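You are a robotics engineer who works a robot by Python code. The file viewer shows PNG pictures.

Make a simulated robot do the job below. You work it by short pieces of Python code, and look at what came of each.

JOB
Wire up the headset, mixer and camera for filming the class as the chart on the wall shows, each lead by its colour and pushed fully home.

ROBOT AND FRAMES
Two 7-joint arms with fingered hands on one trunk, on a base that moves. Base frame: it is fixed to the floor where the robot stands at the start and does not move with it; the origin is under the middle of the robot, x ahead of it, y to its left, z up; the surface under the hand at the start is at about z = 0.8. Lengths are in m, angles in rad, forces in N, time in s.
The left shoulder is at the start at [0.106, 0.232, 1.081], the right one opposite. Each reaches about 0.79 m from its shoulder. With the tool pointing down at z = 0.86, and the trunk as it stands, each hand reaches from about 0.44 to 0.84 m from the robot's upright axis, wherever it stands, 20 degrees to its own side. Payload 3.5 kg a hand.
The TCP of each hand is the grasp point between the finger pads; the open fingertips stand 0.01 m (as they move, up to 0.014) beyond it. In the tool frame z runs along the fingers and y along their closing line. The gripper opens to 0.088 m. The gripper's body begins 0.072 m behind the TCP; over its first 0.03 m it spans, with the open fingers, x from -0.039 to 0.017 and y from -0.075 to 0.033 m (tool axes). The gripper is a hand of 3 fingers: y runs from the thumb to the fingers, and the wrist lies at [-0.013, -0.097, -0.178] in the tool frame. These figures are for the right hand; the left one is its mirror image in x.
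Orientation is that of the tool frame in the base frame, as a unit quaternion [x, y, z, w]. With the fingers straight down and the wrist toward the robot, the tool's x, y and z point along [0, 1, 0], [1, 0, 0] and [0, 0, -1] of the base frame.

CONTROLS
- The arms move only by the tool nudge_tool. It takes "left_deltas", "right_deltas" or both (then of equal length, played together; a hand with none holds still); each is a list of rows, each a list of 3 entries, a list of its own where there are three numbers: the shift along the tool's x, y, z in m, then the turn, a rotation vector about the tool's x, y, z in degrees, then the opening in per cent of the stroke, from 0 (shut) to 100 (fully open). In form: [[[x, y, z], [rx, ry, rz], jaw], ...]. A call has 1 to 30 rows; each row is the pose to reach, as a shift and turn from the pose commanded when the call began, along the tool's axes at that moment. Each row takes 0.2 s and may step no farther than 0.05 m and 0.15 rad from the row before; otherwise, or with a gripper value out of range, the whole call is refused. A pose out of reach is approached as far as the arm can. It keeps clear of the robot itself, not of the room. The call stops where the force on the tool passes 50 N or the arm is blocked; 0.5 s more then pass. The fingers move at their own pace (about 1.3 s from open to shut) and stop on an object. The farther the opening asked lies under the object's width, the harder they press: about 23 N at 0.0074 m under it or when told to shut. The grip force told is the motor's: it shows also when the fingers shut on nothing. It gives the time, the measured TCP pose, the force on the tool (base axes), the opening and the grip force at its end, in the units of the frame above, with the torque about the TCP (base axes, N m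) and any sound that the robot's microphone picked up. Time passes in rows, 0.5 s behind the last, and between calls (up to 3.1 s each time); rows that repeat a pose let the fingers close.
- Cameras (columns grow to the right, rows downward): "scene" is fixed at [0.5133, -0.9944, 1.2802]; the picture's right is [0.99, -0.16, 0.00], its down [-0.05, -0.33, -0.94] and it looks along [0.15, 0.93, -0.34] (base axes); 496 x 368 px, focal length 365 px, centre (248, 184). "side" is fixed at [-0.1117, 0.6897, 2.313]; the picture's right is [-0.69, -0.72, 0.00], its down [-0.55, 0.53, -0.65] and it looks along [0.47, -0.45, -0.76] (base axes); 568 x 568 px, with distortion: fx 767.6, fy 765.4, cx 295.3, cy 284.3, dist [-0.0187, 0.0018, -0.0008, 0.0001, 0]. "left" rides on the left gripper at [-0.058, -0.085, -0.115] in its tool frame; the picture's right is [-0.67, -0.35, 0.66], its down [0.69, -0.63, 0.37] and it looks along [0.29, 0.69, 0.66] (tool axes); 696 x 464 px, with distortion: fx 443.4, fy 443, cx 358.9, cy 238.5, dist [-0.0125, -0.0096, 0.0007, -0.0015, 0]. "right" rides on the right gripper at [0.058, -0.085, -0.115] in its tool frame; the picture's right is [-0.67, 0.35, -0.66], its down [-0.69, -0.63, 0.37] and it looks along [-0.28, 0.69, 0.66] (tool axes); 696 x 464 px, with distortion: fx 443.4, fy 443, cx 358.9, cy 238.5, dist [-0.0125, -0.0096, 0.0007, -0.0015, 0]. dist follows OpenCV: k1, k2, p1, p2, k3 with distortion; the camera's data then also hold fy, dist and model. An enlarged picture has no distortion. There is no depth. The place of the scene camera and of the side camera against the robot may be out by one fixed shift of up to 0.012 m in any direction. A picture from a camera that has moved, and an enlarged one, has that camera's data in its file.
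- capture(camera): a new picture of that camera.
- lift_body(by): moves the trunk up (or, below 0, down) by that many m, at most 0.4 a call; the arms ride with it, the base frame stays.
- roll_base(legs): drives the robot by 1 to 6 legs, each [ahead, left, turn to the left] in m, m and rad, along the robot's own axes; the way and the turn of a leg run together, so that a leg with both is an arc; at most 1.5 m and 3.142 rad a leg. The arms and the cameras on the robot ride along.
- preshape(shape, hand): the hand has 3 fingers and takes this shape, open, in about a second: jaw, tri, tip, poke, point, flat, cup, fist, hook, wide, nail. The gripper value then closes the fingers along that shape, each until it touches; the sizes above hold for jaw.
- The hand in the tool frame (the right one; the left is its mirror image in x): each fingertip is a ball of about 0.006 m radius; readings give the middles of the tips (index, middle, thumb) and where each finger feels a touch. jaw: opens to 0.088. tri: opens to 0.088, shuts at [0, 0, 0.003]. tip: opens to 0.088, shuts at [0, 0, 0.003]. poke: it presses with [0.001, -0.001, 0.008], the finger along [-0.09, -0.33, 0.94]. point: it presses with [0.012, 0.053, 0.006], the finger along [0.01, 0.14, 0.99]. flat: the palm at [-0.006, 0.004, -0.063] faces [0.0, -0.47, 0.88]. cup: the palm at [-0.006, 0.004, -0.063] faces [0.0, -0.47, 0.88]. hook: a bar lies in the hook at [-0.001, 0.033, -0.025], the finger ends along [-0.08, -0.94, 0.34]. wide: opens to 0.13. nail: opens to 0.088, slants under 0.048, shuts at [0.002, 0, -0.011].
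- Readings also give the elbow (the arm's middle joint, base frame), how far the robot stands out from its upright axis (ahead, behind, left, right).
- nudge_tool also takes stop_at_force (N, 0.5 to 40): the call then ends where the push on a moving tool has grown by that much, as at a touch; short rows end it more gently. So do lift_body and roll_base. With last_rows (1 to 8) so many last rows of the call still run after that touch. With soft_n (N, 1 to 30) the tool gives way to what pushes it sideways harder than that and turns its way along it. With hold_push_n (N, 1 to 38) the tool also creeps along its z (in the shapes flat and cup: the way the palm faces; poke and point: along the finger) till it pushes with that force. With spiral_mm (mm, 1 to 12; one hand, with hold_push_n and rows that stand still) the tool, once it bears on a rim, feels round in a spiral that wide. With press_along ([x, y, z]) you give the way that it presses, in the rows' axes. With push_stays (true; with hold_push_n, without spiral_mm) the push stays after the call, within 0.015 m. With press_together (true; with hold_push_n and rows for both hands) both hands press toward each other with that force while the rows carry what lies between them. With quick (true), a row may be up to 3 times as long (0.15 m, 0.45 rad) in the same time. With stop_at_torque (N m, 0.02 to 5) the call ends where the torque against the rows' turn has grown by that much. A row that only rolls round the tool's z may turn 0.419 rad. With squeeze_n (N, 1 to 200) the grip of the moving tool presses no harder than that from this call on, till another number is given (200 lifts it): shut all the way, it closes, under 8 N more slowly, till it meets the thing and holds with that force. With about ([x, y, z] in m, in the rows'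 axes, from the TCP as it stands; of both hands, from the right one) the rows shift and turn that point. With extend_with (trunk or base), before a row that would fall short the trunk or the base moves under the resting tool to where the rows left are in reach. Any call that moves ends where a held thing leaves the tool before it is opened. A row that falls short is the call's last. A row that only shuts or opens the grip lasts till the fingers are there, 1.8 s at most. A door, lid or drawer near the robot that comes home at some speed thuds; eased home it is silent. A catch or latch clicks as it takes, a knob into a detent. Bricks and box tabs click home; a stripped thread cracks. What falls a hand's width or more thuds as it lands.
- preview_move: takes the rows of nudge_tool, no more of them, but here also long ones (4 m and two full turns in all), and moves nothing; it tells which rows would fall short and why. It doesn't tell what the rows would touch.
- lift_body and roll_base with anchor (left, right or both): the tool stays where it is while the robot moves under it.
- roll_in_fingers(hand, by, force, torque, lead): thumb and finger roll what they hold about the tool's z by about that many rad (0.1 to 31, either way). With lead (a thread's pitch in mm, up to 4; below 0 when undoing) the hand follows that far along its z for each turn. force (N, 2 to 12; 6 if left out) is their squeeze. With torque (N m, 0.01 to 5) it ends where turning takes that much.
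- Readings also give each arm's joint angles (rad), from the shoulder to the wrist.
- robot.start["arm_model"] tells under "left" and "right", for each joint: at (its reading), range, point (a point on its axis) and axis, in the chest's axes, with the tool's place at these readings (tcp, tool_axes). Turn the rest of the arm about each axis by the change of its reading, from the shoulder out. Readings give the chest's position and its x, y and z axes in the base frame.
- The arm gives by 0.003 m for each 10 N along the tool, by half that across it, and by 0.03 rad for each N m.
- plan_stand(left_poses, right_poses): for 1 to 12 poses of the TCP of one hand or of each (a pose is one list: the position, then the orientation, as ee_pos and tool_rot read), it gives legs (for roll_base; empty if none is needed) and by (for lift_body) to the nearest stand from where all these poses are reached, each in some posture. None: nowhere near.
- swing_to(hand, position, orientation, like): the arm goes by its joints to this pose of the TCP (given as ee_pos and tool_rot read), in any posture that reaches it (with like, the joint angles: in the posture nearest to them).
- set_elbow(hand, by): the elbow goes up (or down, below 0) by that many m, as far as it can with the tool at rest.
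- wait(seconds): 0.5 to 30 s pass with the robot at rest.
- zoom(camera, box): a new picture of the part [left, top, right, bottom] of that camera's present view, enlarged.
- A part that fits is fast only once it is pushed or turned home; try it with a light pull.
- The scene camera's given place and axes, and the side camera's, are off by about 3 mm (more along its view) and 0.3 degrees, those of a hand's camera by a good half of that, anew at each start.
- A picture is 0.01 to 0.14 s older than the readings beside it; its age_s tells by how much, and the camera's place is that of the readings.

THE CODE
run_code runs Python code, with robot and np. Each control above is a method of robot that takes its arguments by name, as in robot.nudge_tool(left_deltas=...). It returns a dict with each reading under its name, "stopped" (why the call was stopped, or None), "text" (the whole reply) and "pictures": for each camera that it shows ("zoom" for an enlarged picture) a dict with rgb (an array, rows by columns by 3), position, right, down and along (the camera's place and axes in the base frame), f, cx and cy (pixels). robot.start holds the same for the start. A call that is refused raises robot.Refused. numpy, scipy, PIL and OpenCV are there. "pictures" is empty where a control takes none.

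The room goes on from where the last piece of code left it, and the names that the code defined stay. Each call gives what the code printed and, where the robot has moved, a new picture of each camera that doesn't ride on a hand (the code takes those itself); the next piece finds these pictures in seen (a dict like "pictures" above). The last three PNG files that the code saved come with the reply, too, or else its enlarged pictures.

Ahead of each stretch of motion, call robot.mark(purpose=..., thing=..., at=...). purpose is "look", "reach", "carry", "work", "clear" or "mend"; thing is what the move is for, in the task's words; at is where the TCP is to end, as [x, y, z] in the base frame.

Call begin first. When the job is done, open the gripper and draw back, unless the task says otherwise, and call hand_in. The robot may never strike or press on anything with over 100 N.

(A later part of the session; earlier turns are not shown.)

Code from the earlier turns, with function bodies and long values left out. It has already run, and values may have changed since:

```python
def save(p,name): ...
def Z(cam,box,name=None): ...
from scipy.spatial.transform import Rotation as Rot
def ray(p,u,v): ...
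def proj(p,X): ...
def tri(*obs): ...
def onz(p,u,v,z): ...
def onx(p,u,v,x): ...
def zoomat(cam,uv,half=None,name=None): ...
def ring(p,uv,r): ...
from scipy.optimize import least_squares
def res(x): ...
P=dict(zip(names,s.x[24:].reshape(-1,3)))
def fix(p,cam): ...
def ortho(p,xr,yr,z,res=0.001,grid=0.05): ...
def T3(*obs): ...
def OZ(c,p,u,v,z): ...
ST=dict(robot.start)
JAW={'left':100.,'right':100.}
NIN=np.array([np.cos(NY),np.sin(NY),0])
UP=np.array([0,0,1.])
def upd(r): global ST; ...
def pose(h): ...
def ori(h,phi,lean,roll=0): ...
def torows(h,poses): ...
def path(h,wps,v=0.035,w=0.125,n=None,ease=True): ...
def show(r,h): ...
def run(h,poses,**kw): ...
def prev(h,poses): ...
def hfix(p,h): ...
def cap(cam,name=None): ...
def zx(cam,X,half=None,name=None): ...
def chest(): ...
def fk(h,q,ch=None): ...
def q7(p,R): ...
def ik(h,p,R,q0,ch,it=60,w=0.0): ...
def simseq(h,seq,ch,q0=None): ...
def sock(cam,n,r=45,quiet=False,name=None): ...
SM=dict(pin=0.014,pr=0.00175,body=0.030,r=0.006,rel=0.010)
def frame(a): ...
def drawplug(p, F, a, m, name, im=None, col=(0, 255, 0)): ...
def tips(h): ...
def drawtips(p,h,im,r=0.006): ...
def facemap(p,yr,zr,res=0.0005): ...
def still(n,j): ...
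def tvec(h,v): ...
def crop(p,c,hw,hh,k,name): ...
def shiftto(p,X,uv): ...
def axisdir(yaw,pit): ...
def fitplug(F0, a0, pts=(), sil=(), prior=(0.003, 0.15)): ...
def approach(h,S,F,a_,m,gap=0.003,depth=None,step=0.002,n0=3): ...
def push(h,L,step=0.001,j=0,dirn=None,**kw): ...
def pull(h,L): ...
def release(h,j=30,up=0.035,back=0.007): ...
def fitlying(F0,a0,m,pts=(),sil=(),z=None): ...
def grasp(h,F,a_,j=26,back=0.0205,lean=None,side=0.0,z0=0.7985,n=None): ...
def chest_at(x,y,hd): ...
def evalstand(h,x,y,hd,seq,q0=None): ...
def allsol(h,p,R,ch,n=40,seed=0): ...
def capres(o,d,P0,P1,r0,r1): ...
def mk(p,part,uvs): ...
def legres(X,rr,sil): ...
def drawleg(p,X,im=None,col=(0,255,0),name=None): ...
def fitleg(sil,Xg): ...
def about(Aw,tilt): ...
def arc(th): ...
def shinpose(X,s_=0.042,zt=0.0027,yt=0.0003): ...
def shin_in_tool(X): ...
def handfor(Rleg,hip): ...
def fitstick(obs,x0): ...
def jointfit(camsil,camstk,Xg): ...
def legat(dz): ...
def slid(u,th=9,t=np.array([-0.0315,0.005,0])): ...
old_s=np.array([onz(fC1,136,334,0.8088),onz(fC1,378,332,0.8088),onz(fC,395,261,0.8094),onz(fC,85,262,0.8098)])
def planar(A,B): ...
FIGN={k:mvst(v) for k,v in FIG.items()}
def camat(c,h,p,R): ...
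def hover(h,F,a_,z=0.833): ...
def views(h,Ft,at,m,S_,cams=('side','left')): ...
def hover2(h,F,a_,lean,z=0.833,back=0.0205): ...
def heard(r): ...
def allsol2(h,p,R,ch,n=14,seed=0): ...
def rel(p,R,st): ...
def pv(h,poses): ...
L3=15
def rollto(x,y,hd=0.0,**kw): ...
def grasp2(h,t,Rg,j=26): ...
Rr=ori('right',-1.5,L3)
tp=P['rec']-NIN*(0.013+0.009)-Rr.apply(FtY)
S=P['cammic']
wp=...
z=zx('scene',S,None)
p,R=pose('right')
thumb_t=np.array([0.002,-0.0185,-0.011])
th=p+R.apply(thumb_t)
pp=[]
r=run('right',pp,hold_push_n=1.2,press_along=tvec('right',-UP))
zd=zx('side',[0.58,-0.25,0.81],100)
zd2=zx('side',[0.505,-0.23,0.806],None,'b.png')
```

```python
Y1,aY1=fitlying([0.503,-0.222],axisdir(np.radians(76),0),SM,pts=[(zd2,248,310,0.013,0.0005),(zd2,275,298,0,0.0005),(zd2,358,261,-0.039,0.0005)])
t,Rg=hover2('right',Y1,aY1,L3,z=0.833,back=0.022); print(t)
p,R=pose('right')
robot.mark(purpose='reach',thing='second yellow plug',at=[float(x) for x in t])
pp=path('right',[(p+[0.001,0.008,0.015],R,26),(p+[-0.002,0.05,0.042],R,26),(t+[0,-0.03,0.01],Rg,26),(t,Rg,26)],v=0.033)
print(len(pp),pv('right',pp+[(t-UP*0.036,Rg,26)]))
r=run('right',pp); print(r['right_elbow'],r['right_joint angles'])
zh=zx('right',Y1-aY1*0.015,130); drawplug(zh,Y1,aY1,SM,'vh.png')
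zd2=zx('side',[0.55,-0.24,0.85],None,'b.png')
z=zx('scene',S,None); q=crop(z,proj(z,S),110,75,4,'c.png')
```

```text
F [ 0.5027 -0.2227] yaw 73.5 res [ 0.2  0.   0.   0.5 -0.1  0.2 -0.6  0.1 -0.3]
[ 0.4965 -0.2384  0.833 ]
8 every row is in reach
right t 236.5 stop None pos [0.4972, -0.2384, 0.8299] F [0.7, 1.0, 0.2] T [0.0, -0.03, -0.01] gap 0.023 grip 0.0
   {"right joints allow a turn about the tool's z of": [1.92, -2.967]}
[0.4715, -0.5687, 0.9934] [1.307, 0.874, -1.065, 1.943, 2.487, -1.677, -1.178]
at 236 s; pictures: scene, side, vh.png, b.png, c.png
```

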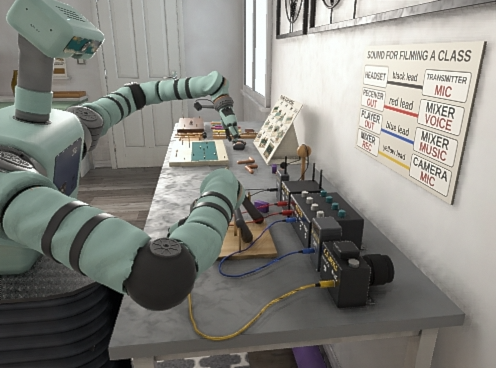

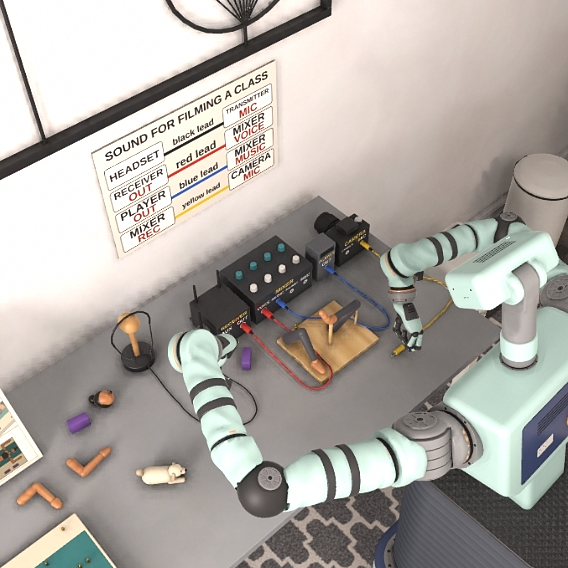

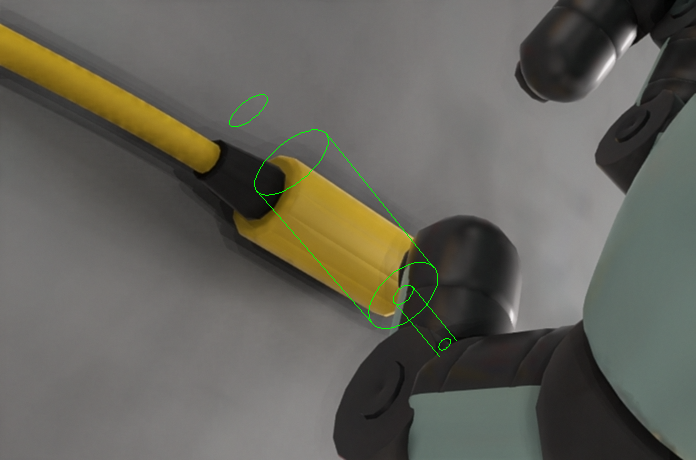

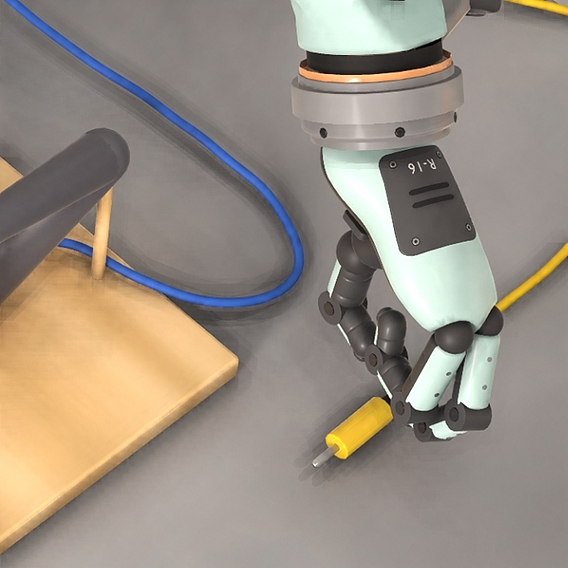

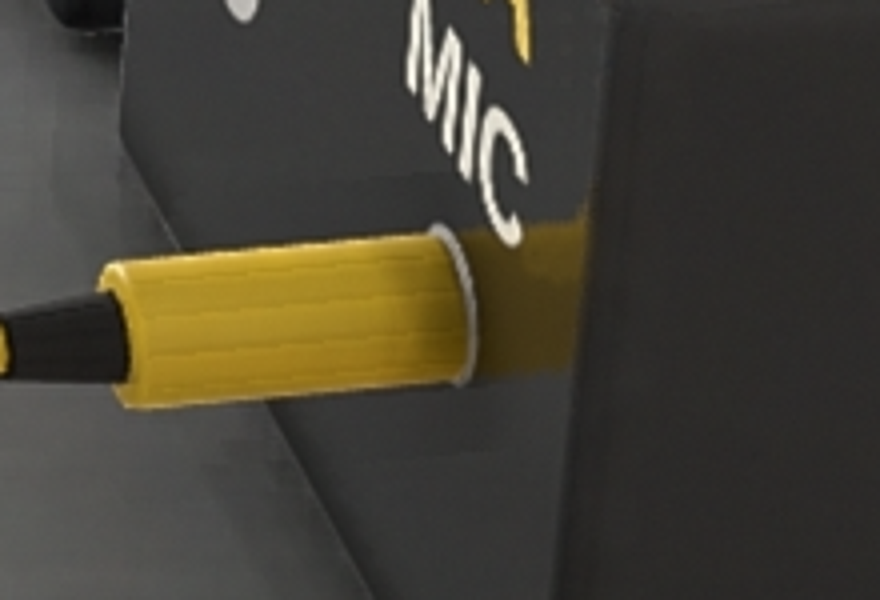

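```python
Y1,aY1=fitlying([0.502,-0.222],axisdir(np.radians(90),0),SM,pts=[(zd2,314,464,0.013,0.001),(zd2,336,449,0,0.001),(zh,207,158,-0.039,0.0004)],sil=[(zh,299,160,0.006,0.0003),(zh,411,237,0.006,0.0003),(zh,240,233,0.006,0.0003),(zh,378,311,0.006,0.0003)])
drawplug(zh,Y1,aY1,SM,'vh.png')
tY,RY=hover2('right',Y1,aY1,L3,z=0.7975,back=0.022); print(tY)
for nm,v in (('wrist',[-0.013,-0.097,-0.178]),('cam',[0.058,-0.085,-0.115]),('body',[-0.039,-0.075,-0.09]),('thumbIP',[0,-0.048,-0.018])): print(nm,(tY+RY.apply(v)).round(3))
seq=[(tY+UP*0.02,RY,26),(tY,RY,26),(tY+UP*0.03,RY,0),(np.array([0.52,-0.29,0.86]),ori('right',70,L3),0),(np.array([0.62,-0.33,0.875]),ori('right',35,L3),0),(np.array([0.725,-0.28,0.875]),ori('right',5,L3),0),(tp,Rr,0)]
print(pv('right',seq))
```

```text
F [ 0.5006 -0.2237] yaw 89.5 res [ 1.6  0.3  0.5  2.4  1.2  0.3 -1.6 -0.2  0.5 -0.  -1.1 -0.  -0.8]
[ 0.4989 -0.2405  0.7975]
wrist [ 0.596 -0.275  0.973]
cam [ 0.583 -0.327  0.894]
body [ 0.574 -0.227  0.895]
thumbIP [ 0.547 -0.246  0.815]
every row is in reach
at 236 s; pictures: scene, side, vh.png
```

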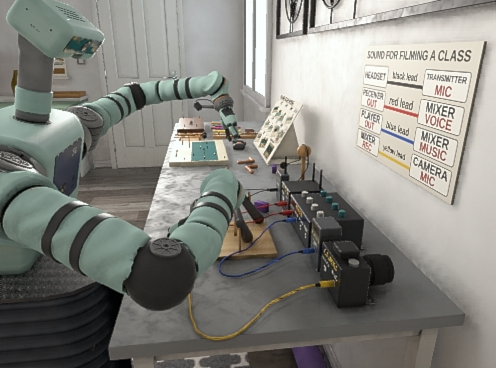

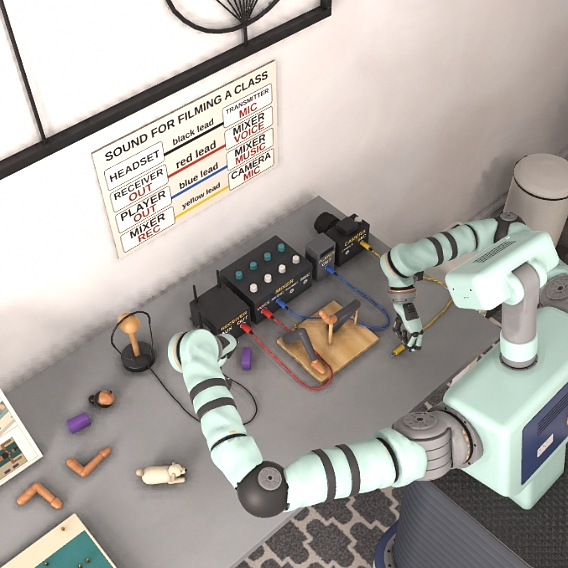

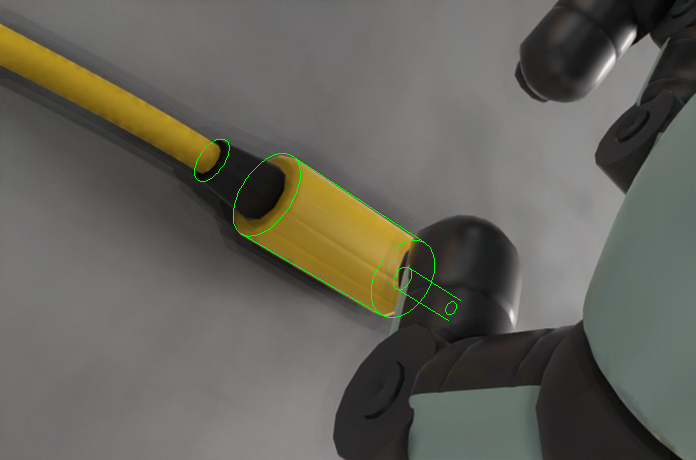

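```python
Y1=np.array([0.5012,-0.2238,Y1[2]]); aY1=axisdir(np.radians(90),0)
tY,RY=hover2('right',Y1,aY1,L3,z=0.7980,back=0.0218)
robot.mark(purpose='reach',thing='second yellow plug',at=[float(x) for x in tY])
def grasp2(h,t,Rg,j=26):
    mid=t+UP*0.018
    pp=path(h,[(mid,Rg,j),(t+UP*0.001,Rg,j)],v=0.014,w=0.1); print(len(pp),pv(h,pp)); r=run(h,pp)
    if abs(r[h+'_force'][2])>4 or r['stopped']: print('contact on the way down'); return None
    if np.linalg.norm((pose(h)[0]-t)[:2])>0.0035: print('off target'); return None
    r=upd(robot.nudge_tool(**{h+'_deltas':still(5,j)+still(1,0)},hold_push_n=3,squeeze_n=5,press_along=tvec(h,-UP))); JAW[h]=0; show(r,h); print(r[h+'_fingertips'])
    return r
r=grasp2('right',tY,RY)
zh=zx('right',Y1-aY1*0.015,110); drawplug(zh,Y1,aY1,SM,'vh.png')
zd2=zx('side',[0.55,-0.24,0.85],None,'b.png')
print(ST['right_joint angles'],ST['right_elbow'])
```

```text
6 every row is in reach
right t 238.1 stop None pos [0.4992, -0.2387, 0.8016] F [-0.9, -0.1, 0.1] T [0.01, 0.0, 0.02] gap 0.023 grip 0.0
   {"right joints allow a turn about the tool's z of": [3.316, -2.618]}
right t 241.2 stop None pos [0.5002, -0.2406, 0.7957] F [0.7, 0.6, 4.1] T [-0.02, 0.01, -0.02] gap 0.0082 grip 4.7
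   {'left_mean force': [-0.1, -0.07, -0.09], 'right_mean force': [-0.15, -0.04, 1.4], 'right_touch': [[0.0033, 0.0041, -0.0097], None, [0.0018, -0.0086, -0.0113]], "right joints allow a turn about the tool's z of": [3.491, -2.618]}
[[0.0025, 0.0071, -0.011], [-0.007, -0.0033, -0.0478], [0.0022, -0.0134, -0.0116]]
[1.314, 0.768, -1.136, 1.805, 2.548, -1.876, -1.367] [0.4806, -0.5375, 0.9789]
at 241 s; pictures: scene, side, vh.png, b.png
```

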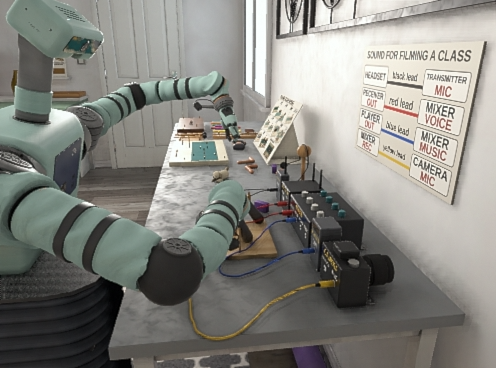

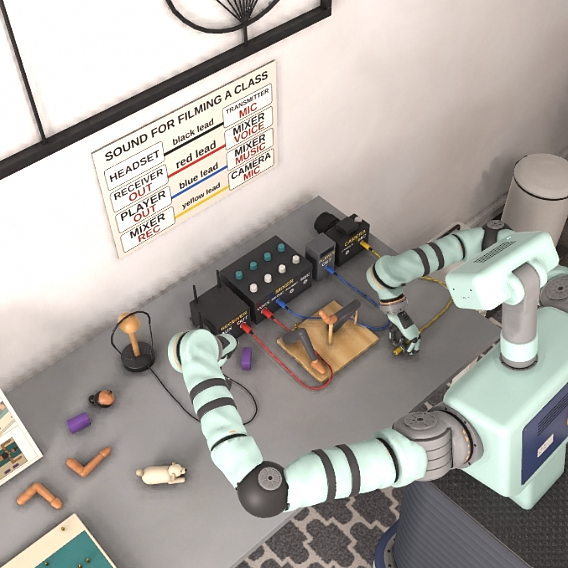

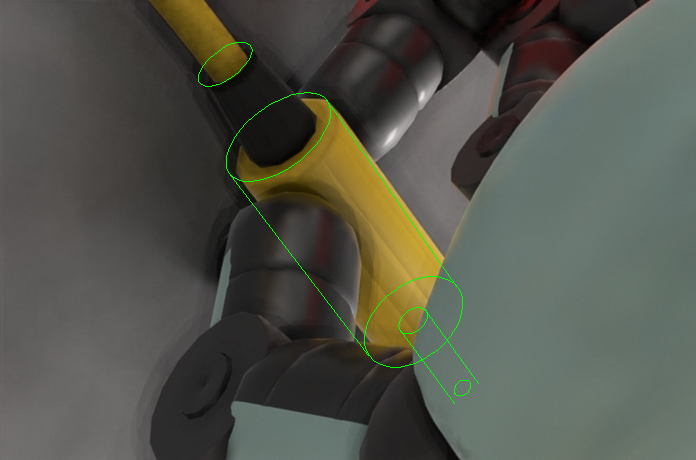

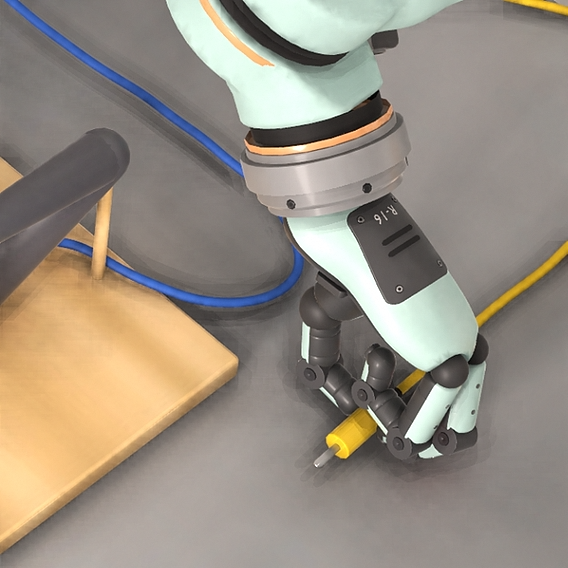

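```python
p,R=pose('right'); FtY=R.inv().apply(Y1-p); atY=R.inv().apply(aY1); FtY[2]=-0.0045; print(FtY,atY)
Rr=ori('right',-1.5,L3); S=P['rec']
tp=S-NIN*(0.013+0.008)-Rr.apply(FtY); print(tp)
robot.mark(purpose='carry',thing='second yellow plug to mixer REC',at=[float(x) for x in tp])
r=run('right',[(p,R,0),(p+UP*0.004,R,0),(p+UP*0.012,R,0),(p+UP*0.022,R,0)],squeeze_n=20)
if r['right_grasp_force']>4 and r['right_finger_gap']>0.004 and not r['stopped']:
    pp=path('right',[(np.array([0.512,-0.262,0.852]),ori('right',76,L3),0),(np.array([0.56,-0.295,0.868]),ori('right',50,L3),0),(np.array([0.64,-0.305,0.87]),ori('right',24,L3),0),(np.array([0.72,-0.275,0.87]),ori('right',5,L3),0),(np.array([0.744,-0.225,0.86]),Rr,0),(tp-NIN*0.002+UP*0.008,Rr,0),(tp,Rr,0)],v=0.028,w=0.12)
    print(len(pp),pv('right',pp))
    r=run('right',pp); print(r['right_elbow'],r['right_joint angles'])
    Fw,aw,out=views('right',FtY,atY,SM,S,cams=('scene','left'))
```

```text
[-0.0189 -0.0009 -0.0045] [-0.9665  0.009   0.2567]
[ 0.7537 -0.2028  0.83  ]
right t 242.4 stop None pos [0.4993, -0.2405, 0.8177] F [-0.4, 0.1, 0.5] T [-0.03, -0.02, 0.01] gap 0.0047 grip 8.8
   {'right_touch': [[0.0018, 0.0034, -0.0089], None, [0.0018, -0.0079, -0.01]], "right joints allow a turn about the tool's z of": [2.618, -2.618]}
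18 every row is in reach
right t 246.5 stop None pos [0.753, -0.2011, 0.8291] F [-0.7, 0.9, -0.6] T [0.04, 0.01, -0.01] gap 0.0048 grip 9.1
   {'right_touch': [[0.005, 0.0033, -0.0104], None, [0.003, -0.0085, -0.0106]], "right joints allow a turn about the tool's z of": [2.967, -0.873]}
[0.5068, -0.4959, 1.0095] [1.473, 0.66, -1.103, 1.239, 1.939, -1.08, -0.597]
scene socket [621. 295.] tip [536. 299.] front [417. 307.] end [ 58. 332.]
left socket [320. 419.] tip [381. 374.] front [460. 280.] end [709. -20.]
at 247 s; pictures: scene, side, vh.png, v0.png, v1.png
```

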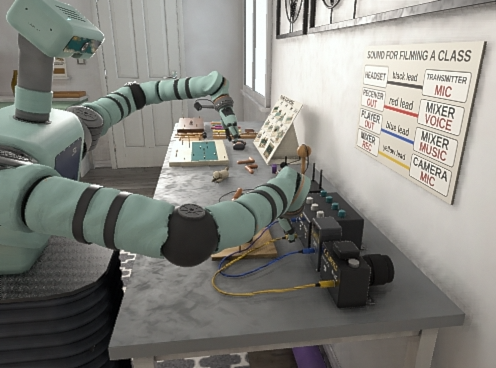

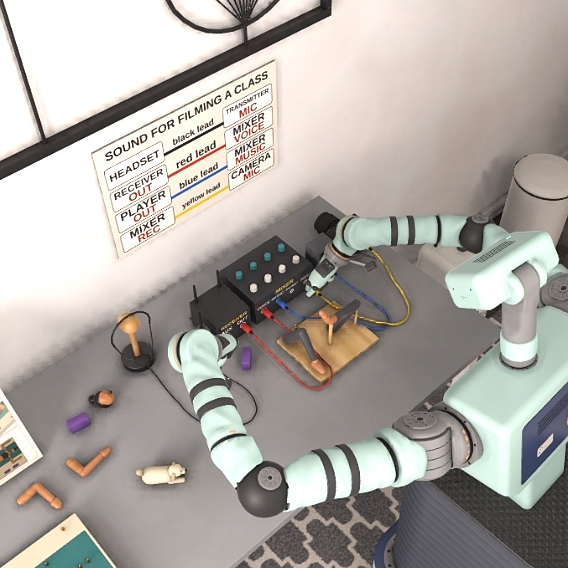

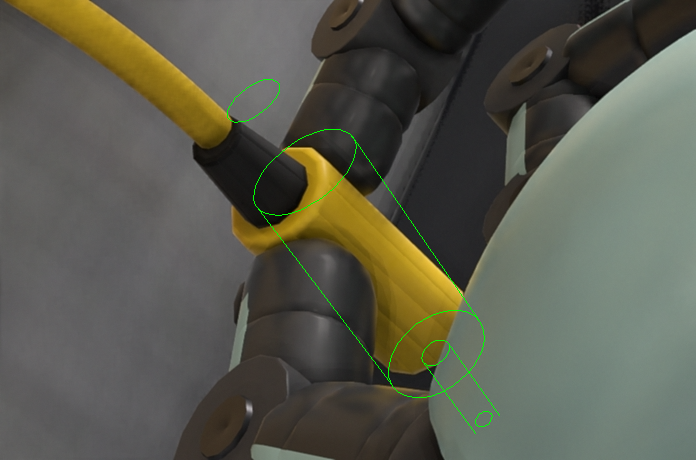

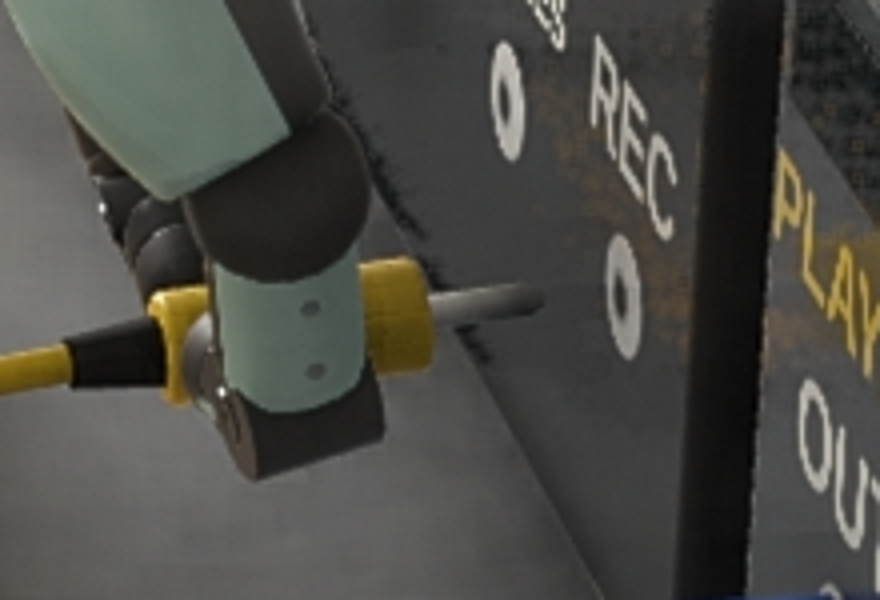

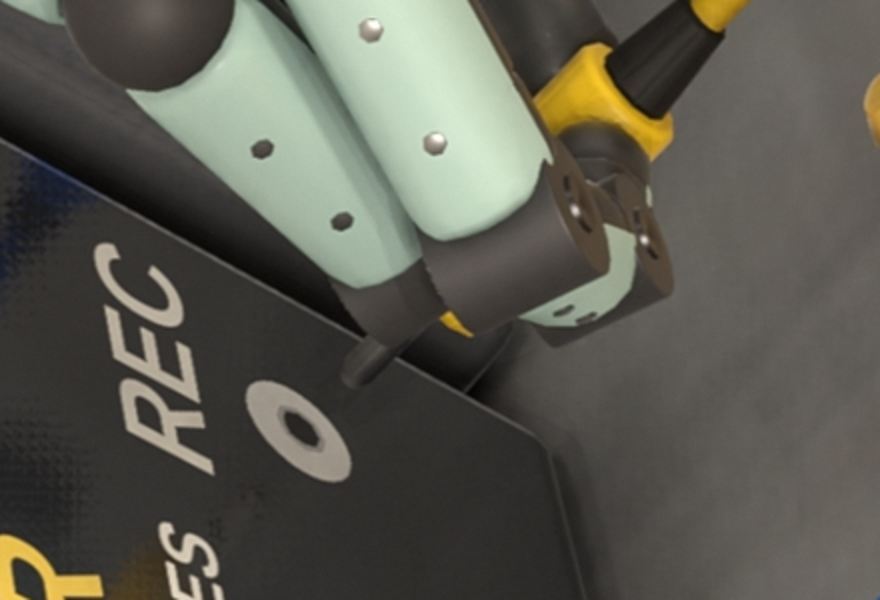

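```python
vh,cs,lc=out
cs2=shiftto(cs,S,(622,297)); lc2=shiftto(lc,S,(300,431))
pts=[(lc2,346,383,0.013,0.0003),(lc2,708,16,-0.039,0.001),(vh,213,136,-0.039,0.0008),(cs2,546,296,0.013,0.0003),(cs2,419,312,0.0,0.0005),(cs2,68,365,-0.039,0.0005)]
sil=[(vh,320,154,0.006,0.001),(vh,463,293,0.006,0.001),(vh,238,243,0.006,0.001),(vh,386,370,0.006,0.001)]
Ff,af=fitplug(Fw,aw,pts,sil)
print((Ff+af*0.013-S)*1000)
drawplug(lc2,Ff,af,SM,'a.png'); drawplug(cs2,Ff,af,SM,'b.png'); drawplug(vh,Ff,af,SM,'c.png')
p,R=pose('right'); print(R.inv().apply(Ff-p))
```

```text
F [ 0.7708 -0.2032  0.8383] yaw 0.9 pitch 4.9 res [-0.4 -0.4  0.3  0.8 -0.2  0.8 -1.8  0.4 -0.9 -0.8  0.  -0.5  0.3  0.7  1.4  1.2 -0.1  0.4 -0.8  1.2  0.9 -1.4  0.2 -0.5 -0.6  0.2  0.6]
[-8.0658  1.6553  0.2634]
[-0.0196 -0.0017 -0.0044]
at 247 s; pictures: a.png, b.png, c.png
```

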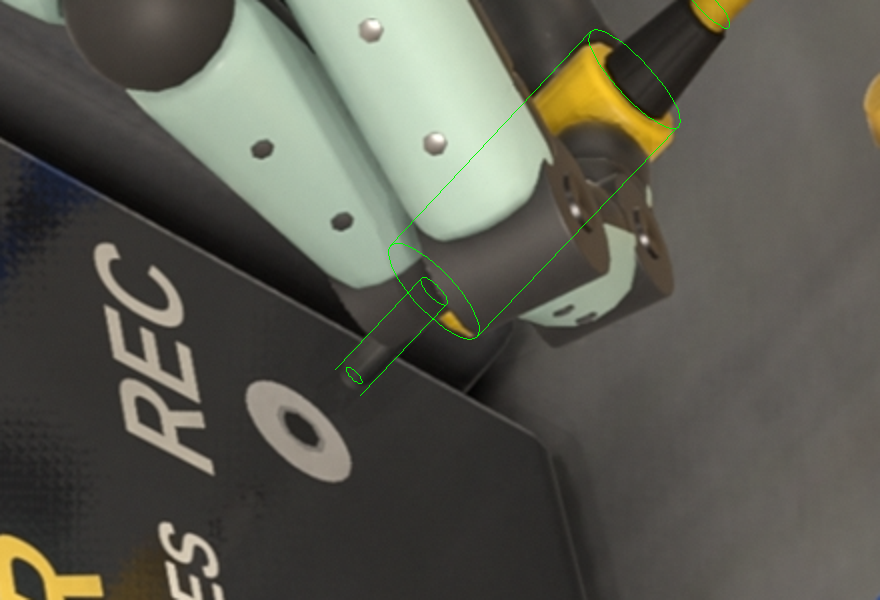

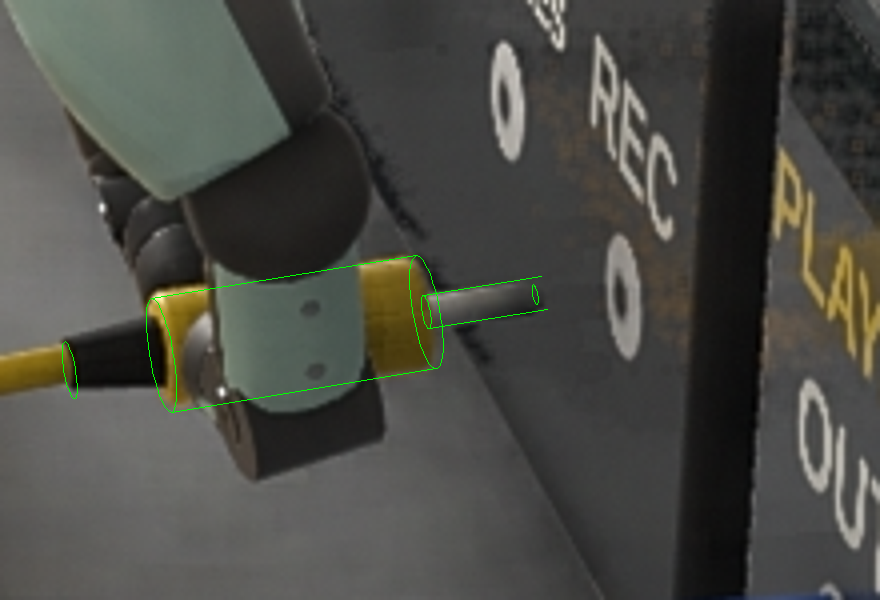

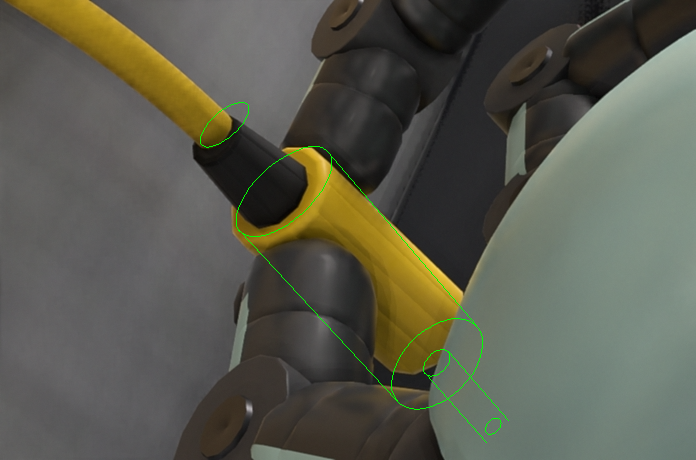

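```python
def rs(x):
    F=x[:3]; a_=axisdir(x[3],x[4]); r_=[]
    for p_,u,v,s_,sg in pts:
        o,d=ray(p_,u,v)
        if p_ is vh: o=o+x[5:8]; sg=0.0004
        r_+=list(np.cross(F+a_*s_-o,d)/sg)
    for p_,u,v,rad,sg in sil:
        o,d=ray(p_,u,v); o=o+x[5:8]; n=np.cross(a_,d); n/=np.linalg.norm(n); r_.append((abs((F-o)@n)-rad)/0.0003)
    return np.r_[r_,x[5:8]/0.0015]
s_=least_squares(rs,np.r_[Ff,0.02,0.08,0,0,0],x_scale=[.001]*3+[.02]*2+[.001]*3); x=s_.x
Ff,af=x[:3],axisdir(x[3],x[4]); print(Ff,np.degrees(x[3:5]),x[5:]*1000,s_.fun.round(1)); print((Ff+af*0.013-S)*1000)
```

```text
[ 0.7707 -0.2034  0.8385] [4.0181 5.1674] [ 0.5445 -0.6791 -0.4365] [-0.7 -0.3 -0.1  1.9 -0.2  1.5 -1.5  0.4 -0.7 -2.4 -0.  -1.4  0.1  0.7  1.3  3.3 -0.1  1.5 -1.2  1.7  1.5 -2.4  0.4 -0.5 -0.3]
[-8.2031  2.2638  0.4731]
at 247 s; pictures: none, as the robot has not moved
```

```python
tip=S+np.array([-0.0081,0.0017,0.0002]); af=axisdir(np.radians(2.3),np.radians(4.5)); Ff=tip-af*0.013
a3=axisdir(np.radians(2.0),np.radians(2.7)); F3=tip-a3*0.013
p,R=pose('right'); FtY=R.inv().apply(Ff-p); atY=R.inv().apply(af)
pp,home=approach('right',S,F3,a3,SM); print(home,pv('right',pp))
robot.mark(purpose='work',thing='yellow plug into mixer REC',at=[float(x) for x in home])
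r=run('right',pp[:-1],stop_at_force=4)
print('left to go',(home-pose('right')[0])@NIN)
Fw,aw,out=views('right',FtY,atY,SM,S,cams=('scene','left'))
```

```text
[ 0.7738 -0.2013  0.8304] every row is in reach
right t 249.4 stop stopped in row 10 (right hand): the force on the tool changed by as much as was asked; the commanded pose now lies on the row's line, as far along as the tool got pos [0.7669, -0.2, 0.8291] F [-1.8, 0.0, -0.4] T [0.01, 0.0, 0.04] gap 0.0049 grip 16.9
   {'right_touch': [[0.0018, 0.0036, -0.0076], None, [0.0019, -0.0081, -0.0094]], "right joints allow a turn about the tool's z of": [2.967, -0.524], 'stopped in row 10 (right hand)': "the force on the tool changed by as much as was asked; the commanded pose now lies on the row's line, as far along as the tool got"}
left to go 0.0069460310618845245
scene socket [483. 295.] tip [535. 296.] front [416. 308.] end [ 58. 342.]
left socket [403. 314.] tip [380. 369.] front [459. 280.] end [710.  -3.]
at 249 s; pictures: scene, side, vh.png, v0.png, v1.png
```

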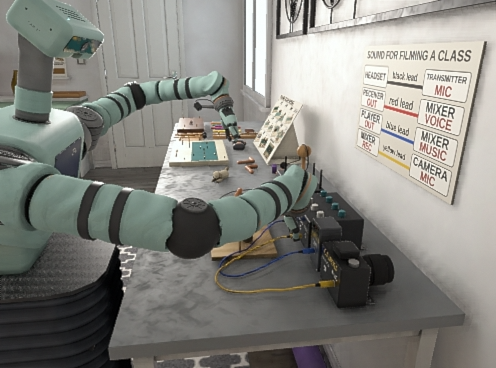

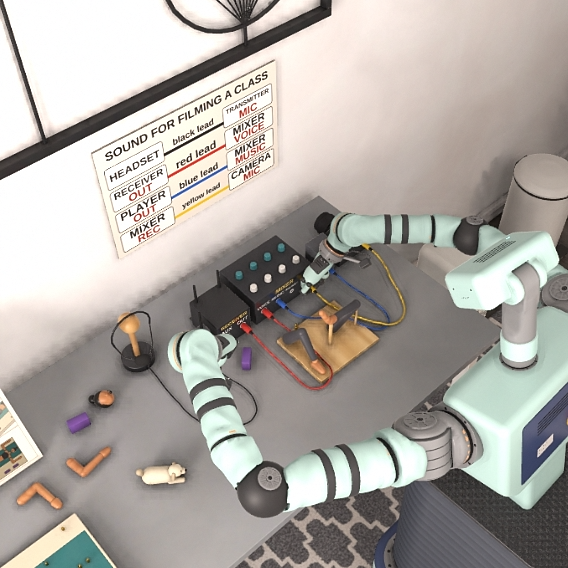

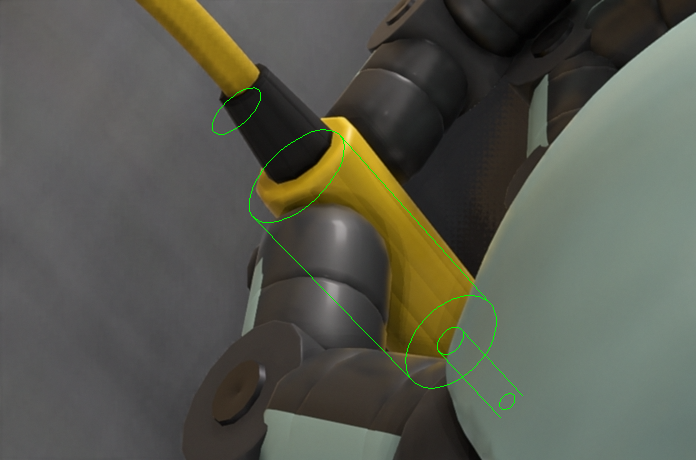

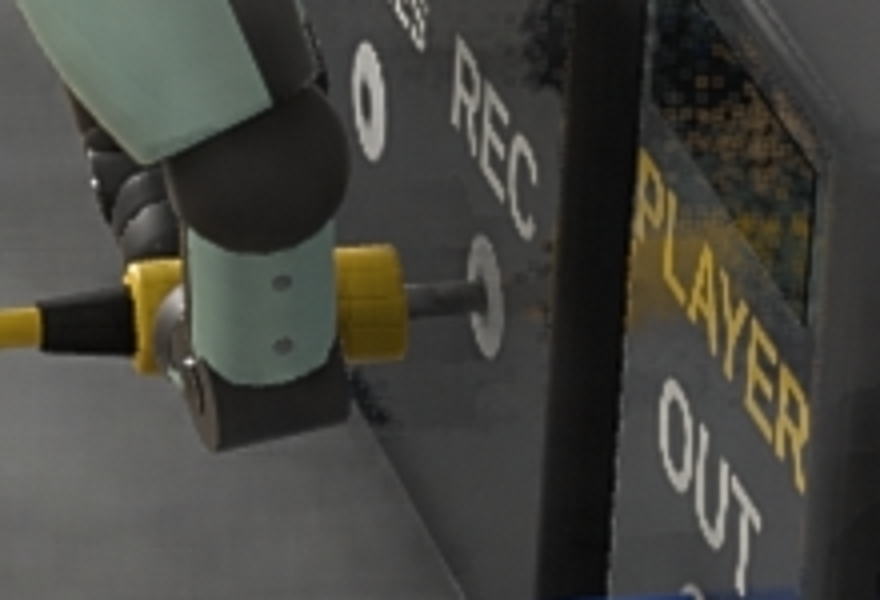

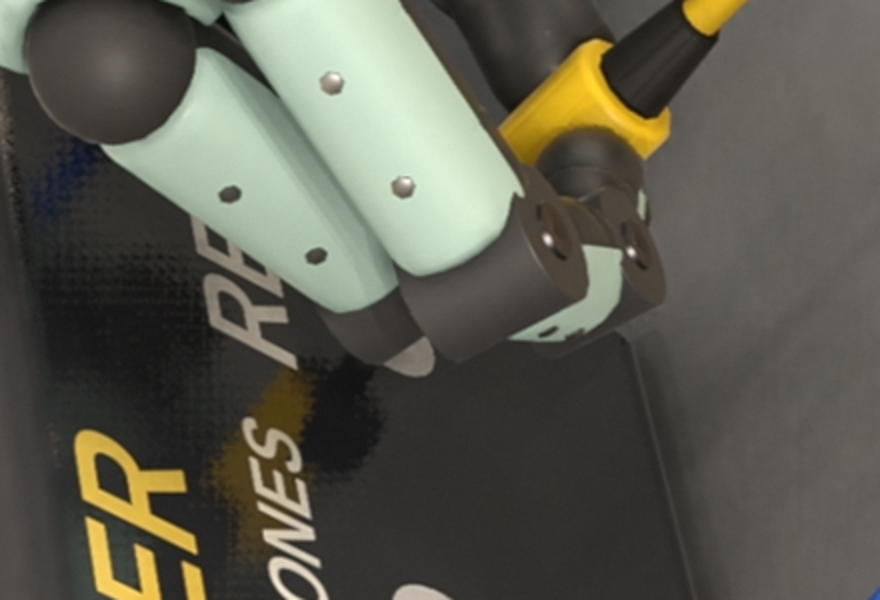

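```python
r=push('right',0.0155,stop_at_force=16)
print(heard(r),r['right_fingertips'])
print('left to go',(home-pose('right')[0])@NIN)
Fw,aw,out=views('right',FtY,atY,SM,S,cams=('scene','left'))
```

```text
right t 252.8 stop stopped in row 14 (right hand): the force on the tool changed by as much as was asked; the commanded pose now lies on the row's line, as far along as the tool got pos [0.774, -0.1999, 0.8301] F [-8.1, -1.9, 1.4] T [0.0, -0.05, 0.06] gap 0.0048 grip 19.6
   {'right_touch': [[0.0026, 0.0034, -0.0079], None, [0.0042, -0.0079, -0.0101]], "right joints allow a turn about the tool's z of": [2.967, -0.524], 'stopped in row 14 (right hand)': "the force on the tool changed by as much as was asked; the commanded pose now lies on the row's line, as far along as the tool got"}
[] [[0.0023, 0.0066, -0.0108], [-0.0078, -0.0012, -0.0503], [0.0052, -0.012, -0.0121]]
left to go -0.00014911606304357906
scene socket [420. 306.] tip [537. 294.] front [417. 305.] end [ 54. 340.]
left socket [453. 268.] tip [382. 368.] front [459. 281.] end [703.   6.]
at 253 s; pictures: scene, side, vh.png, v0.png, v1.png
```

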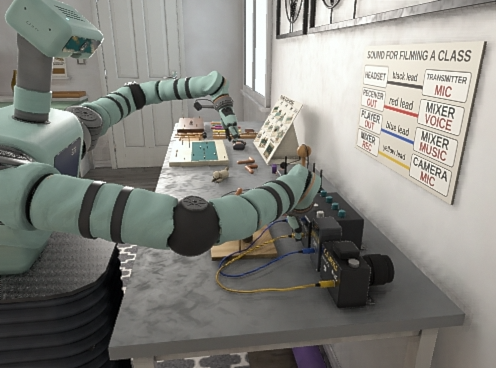

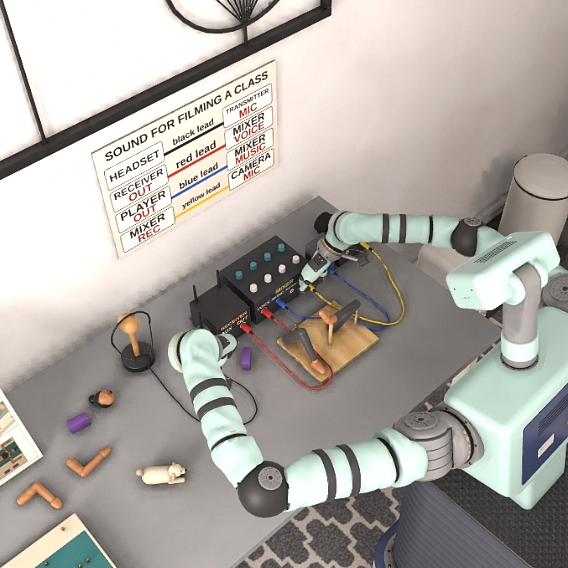

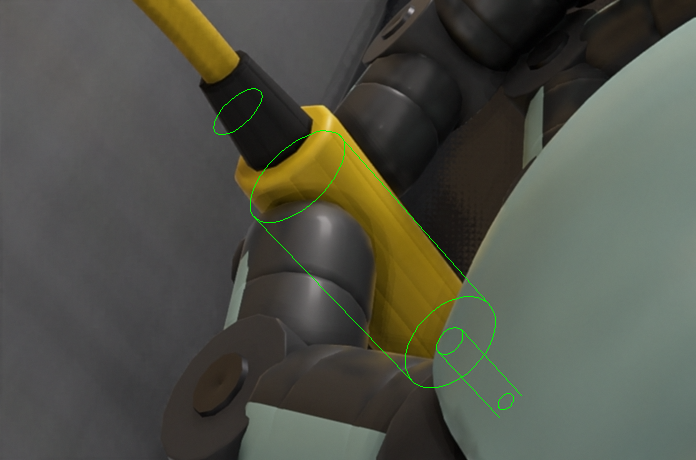

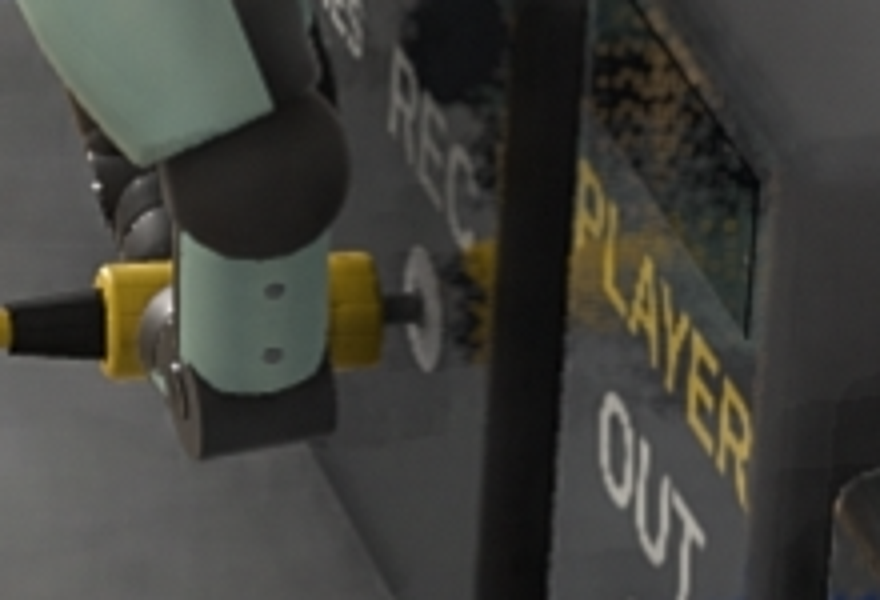

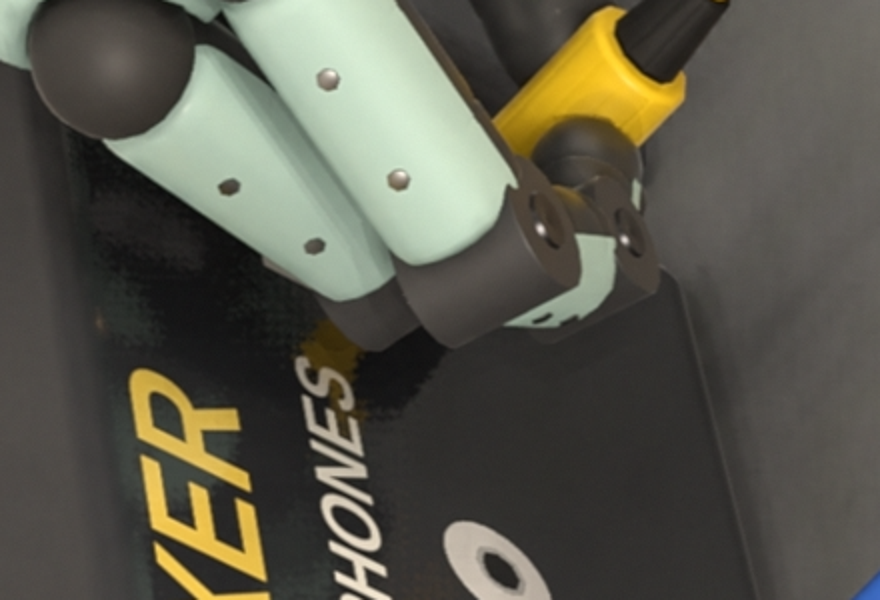

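```python
p,R=pose('right'); n=10
pp=[(p+NIN*0.010*(i+1)/n+np.array([0,-0.0008,0.0003])*min(1,(i+1)/3),R,0) for i in range(n)]
r=run('right',pp,stop_at_force=14)
print(heard(r),r['right_fingertips'])
print('left to go',(home-pose('right')[0])@NIN)
Fw,aw,out=views('right',FtY,atY,SM,S,cams=('scene','left'))
```

```text
right t 255.1 stop None pos [0.7804, -0.2006, 0.8318] F [-21.0, -1.1, -2.0] T [-0.03, -0.16, 0.03] gap 0.0048 grip 20.1
   {'right_touch': [[0.0021, 0.0034, -0.008], [-0.0145, 0.0197, -0.0257], [0.0058, -0.0086, -0.0095]], "right joints allow a turn about the tool's z of": [2.793, -0.349], 'heard': 'snap'}
['heard: snap'] [[0.0023, 0.0066, -0.0108], [-0.0078, -0.0012, -0.0503], [0.0051, -0.0127, -0.0123]]
left to go -0.006564873678160402
scene socket [356. 322.] tip [534. 293.] front [415. 305.] end [ 55. 341.]
left socket [504. 234.] tip [382. 367.] front [459. 281.] end [702.   6.]
at 255 s; pictures: scene, side, vh.png, v0.png, v1.png
```

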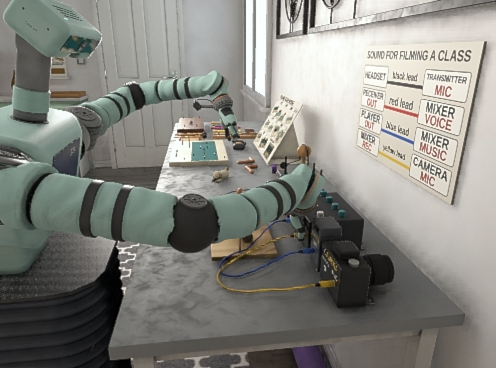

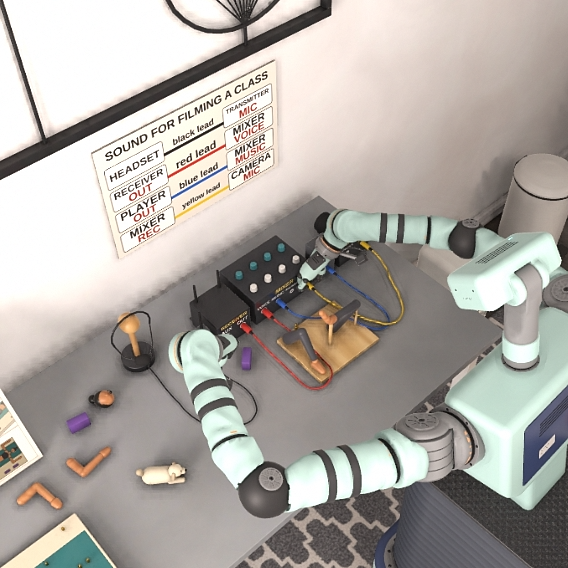

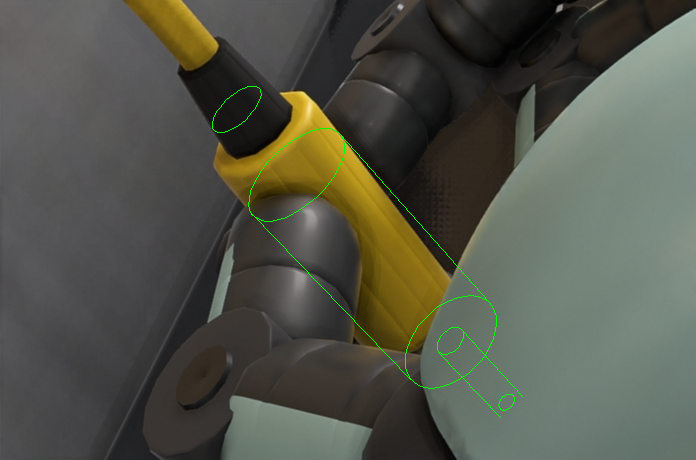

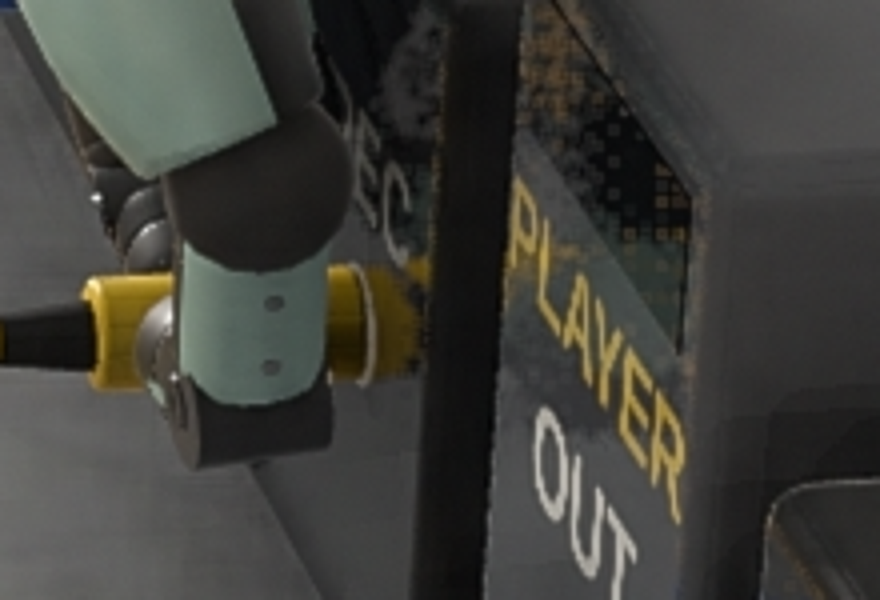

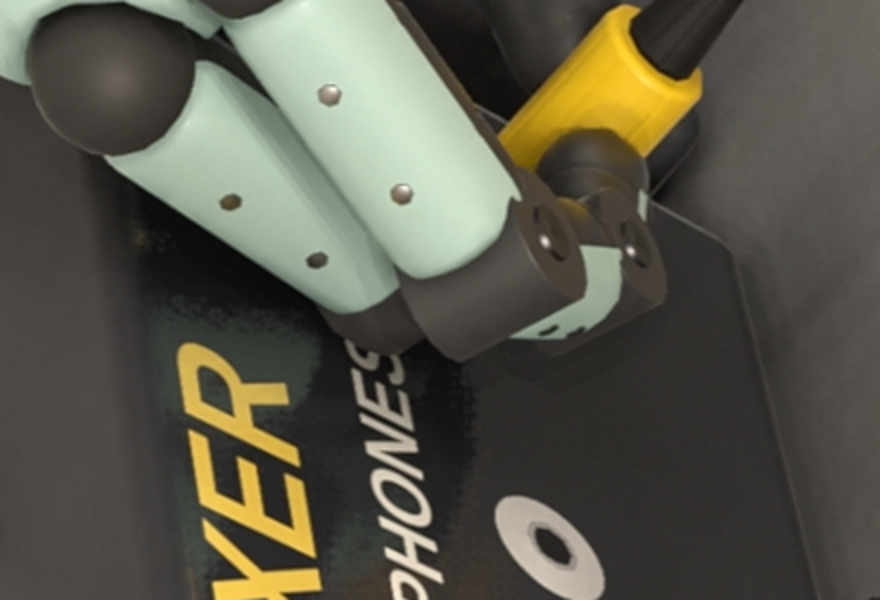

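```python
robot.mark(purpose='work',thing='light pull on yellow plug in mixer REC',at=[float(x) for x in pose('right')[0]-NIN*0.005])
r=pull('right',0.0102)
z=zx('scene',S,None); q=crop(z,proj(z,S),110,75,4,'c.png')
zd=zx('side',[0.64,-0.20,0.81],90,'b.png')
ortho(zd,(0.44,0.82),(-0.48,0.04),0.809,res=0.0005).save('a.png')
print(old_s); print(FIGN)
```

```text
right t 256.2 stop None pos [0.7774, -0.202, 0.8294] F [2.8, -2.0, -0.2] T [0.01, 0.04, 0.01] gap 0.0042 grip 20.0
   {'left_mean force': [-0.22, -0.07, 0.33], 'right_mean force': [2.49, -1.2, 0.92], 'right_touch': [[0.0015, 0.0034, -0.0079], None, [0.0027, -0.0086, -0.0106]], "right joints allow a turn about the tool's z of": [2.967, -0.524]}
[[ 0.5856 -0.2202  0.8088]
 [ 0.744  -0.2425  0.8088]
 [ 0.7698 -0.0553  0.8094]
 [ 0.6116 -0.0325  0.8098]]
{'hipL': array([ 0.7014, -0.0577,  0.8219]), 'kneeL': array([ 0.6528, -0.0559,  0.8938]), 'gold': array([ 0.6722, -0.0579,  0.9063]), 'footL': array([ 0.5775, -0.0535,  0.8168]), 'toe': array([ 0.642 , -0.1068,  0.9332]), 'ankle': array([ 0.6249, -0.127 ,  0.9097]), 'kneeR': array([ 0.6246, -0.211 ,  0.8899]), 'hipR': array([ 0.6518, -0.159 ,  0.8229])}
at 256 s; pictures: scene, side, c.png, b.png, a.png
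```

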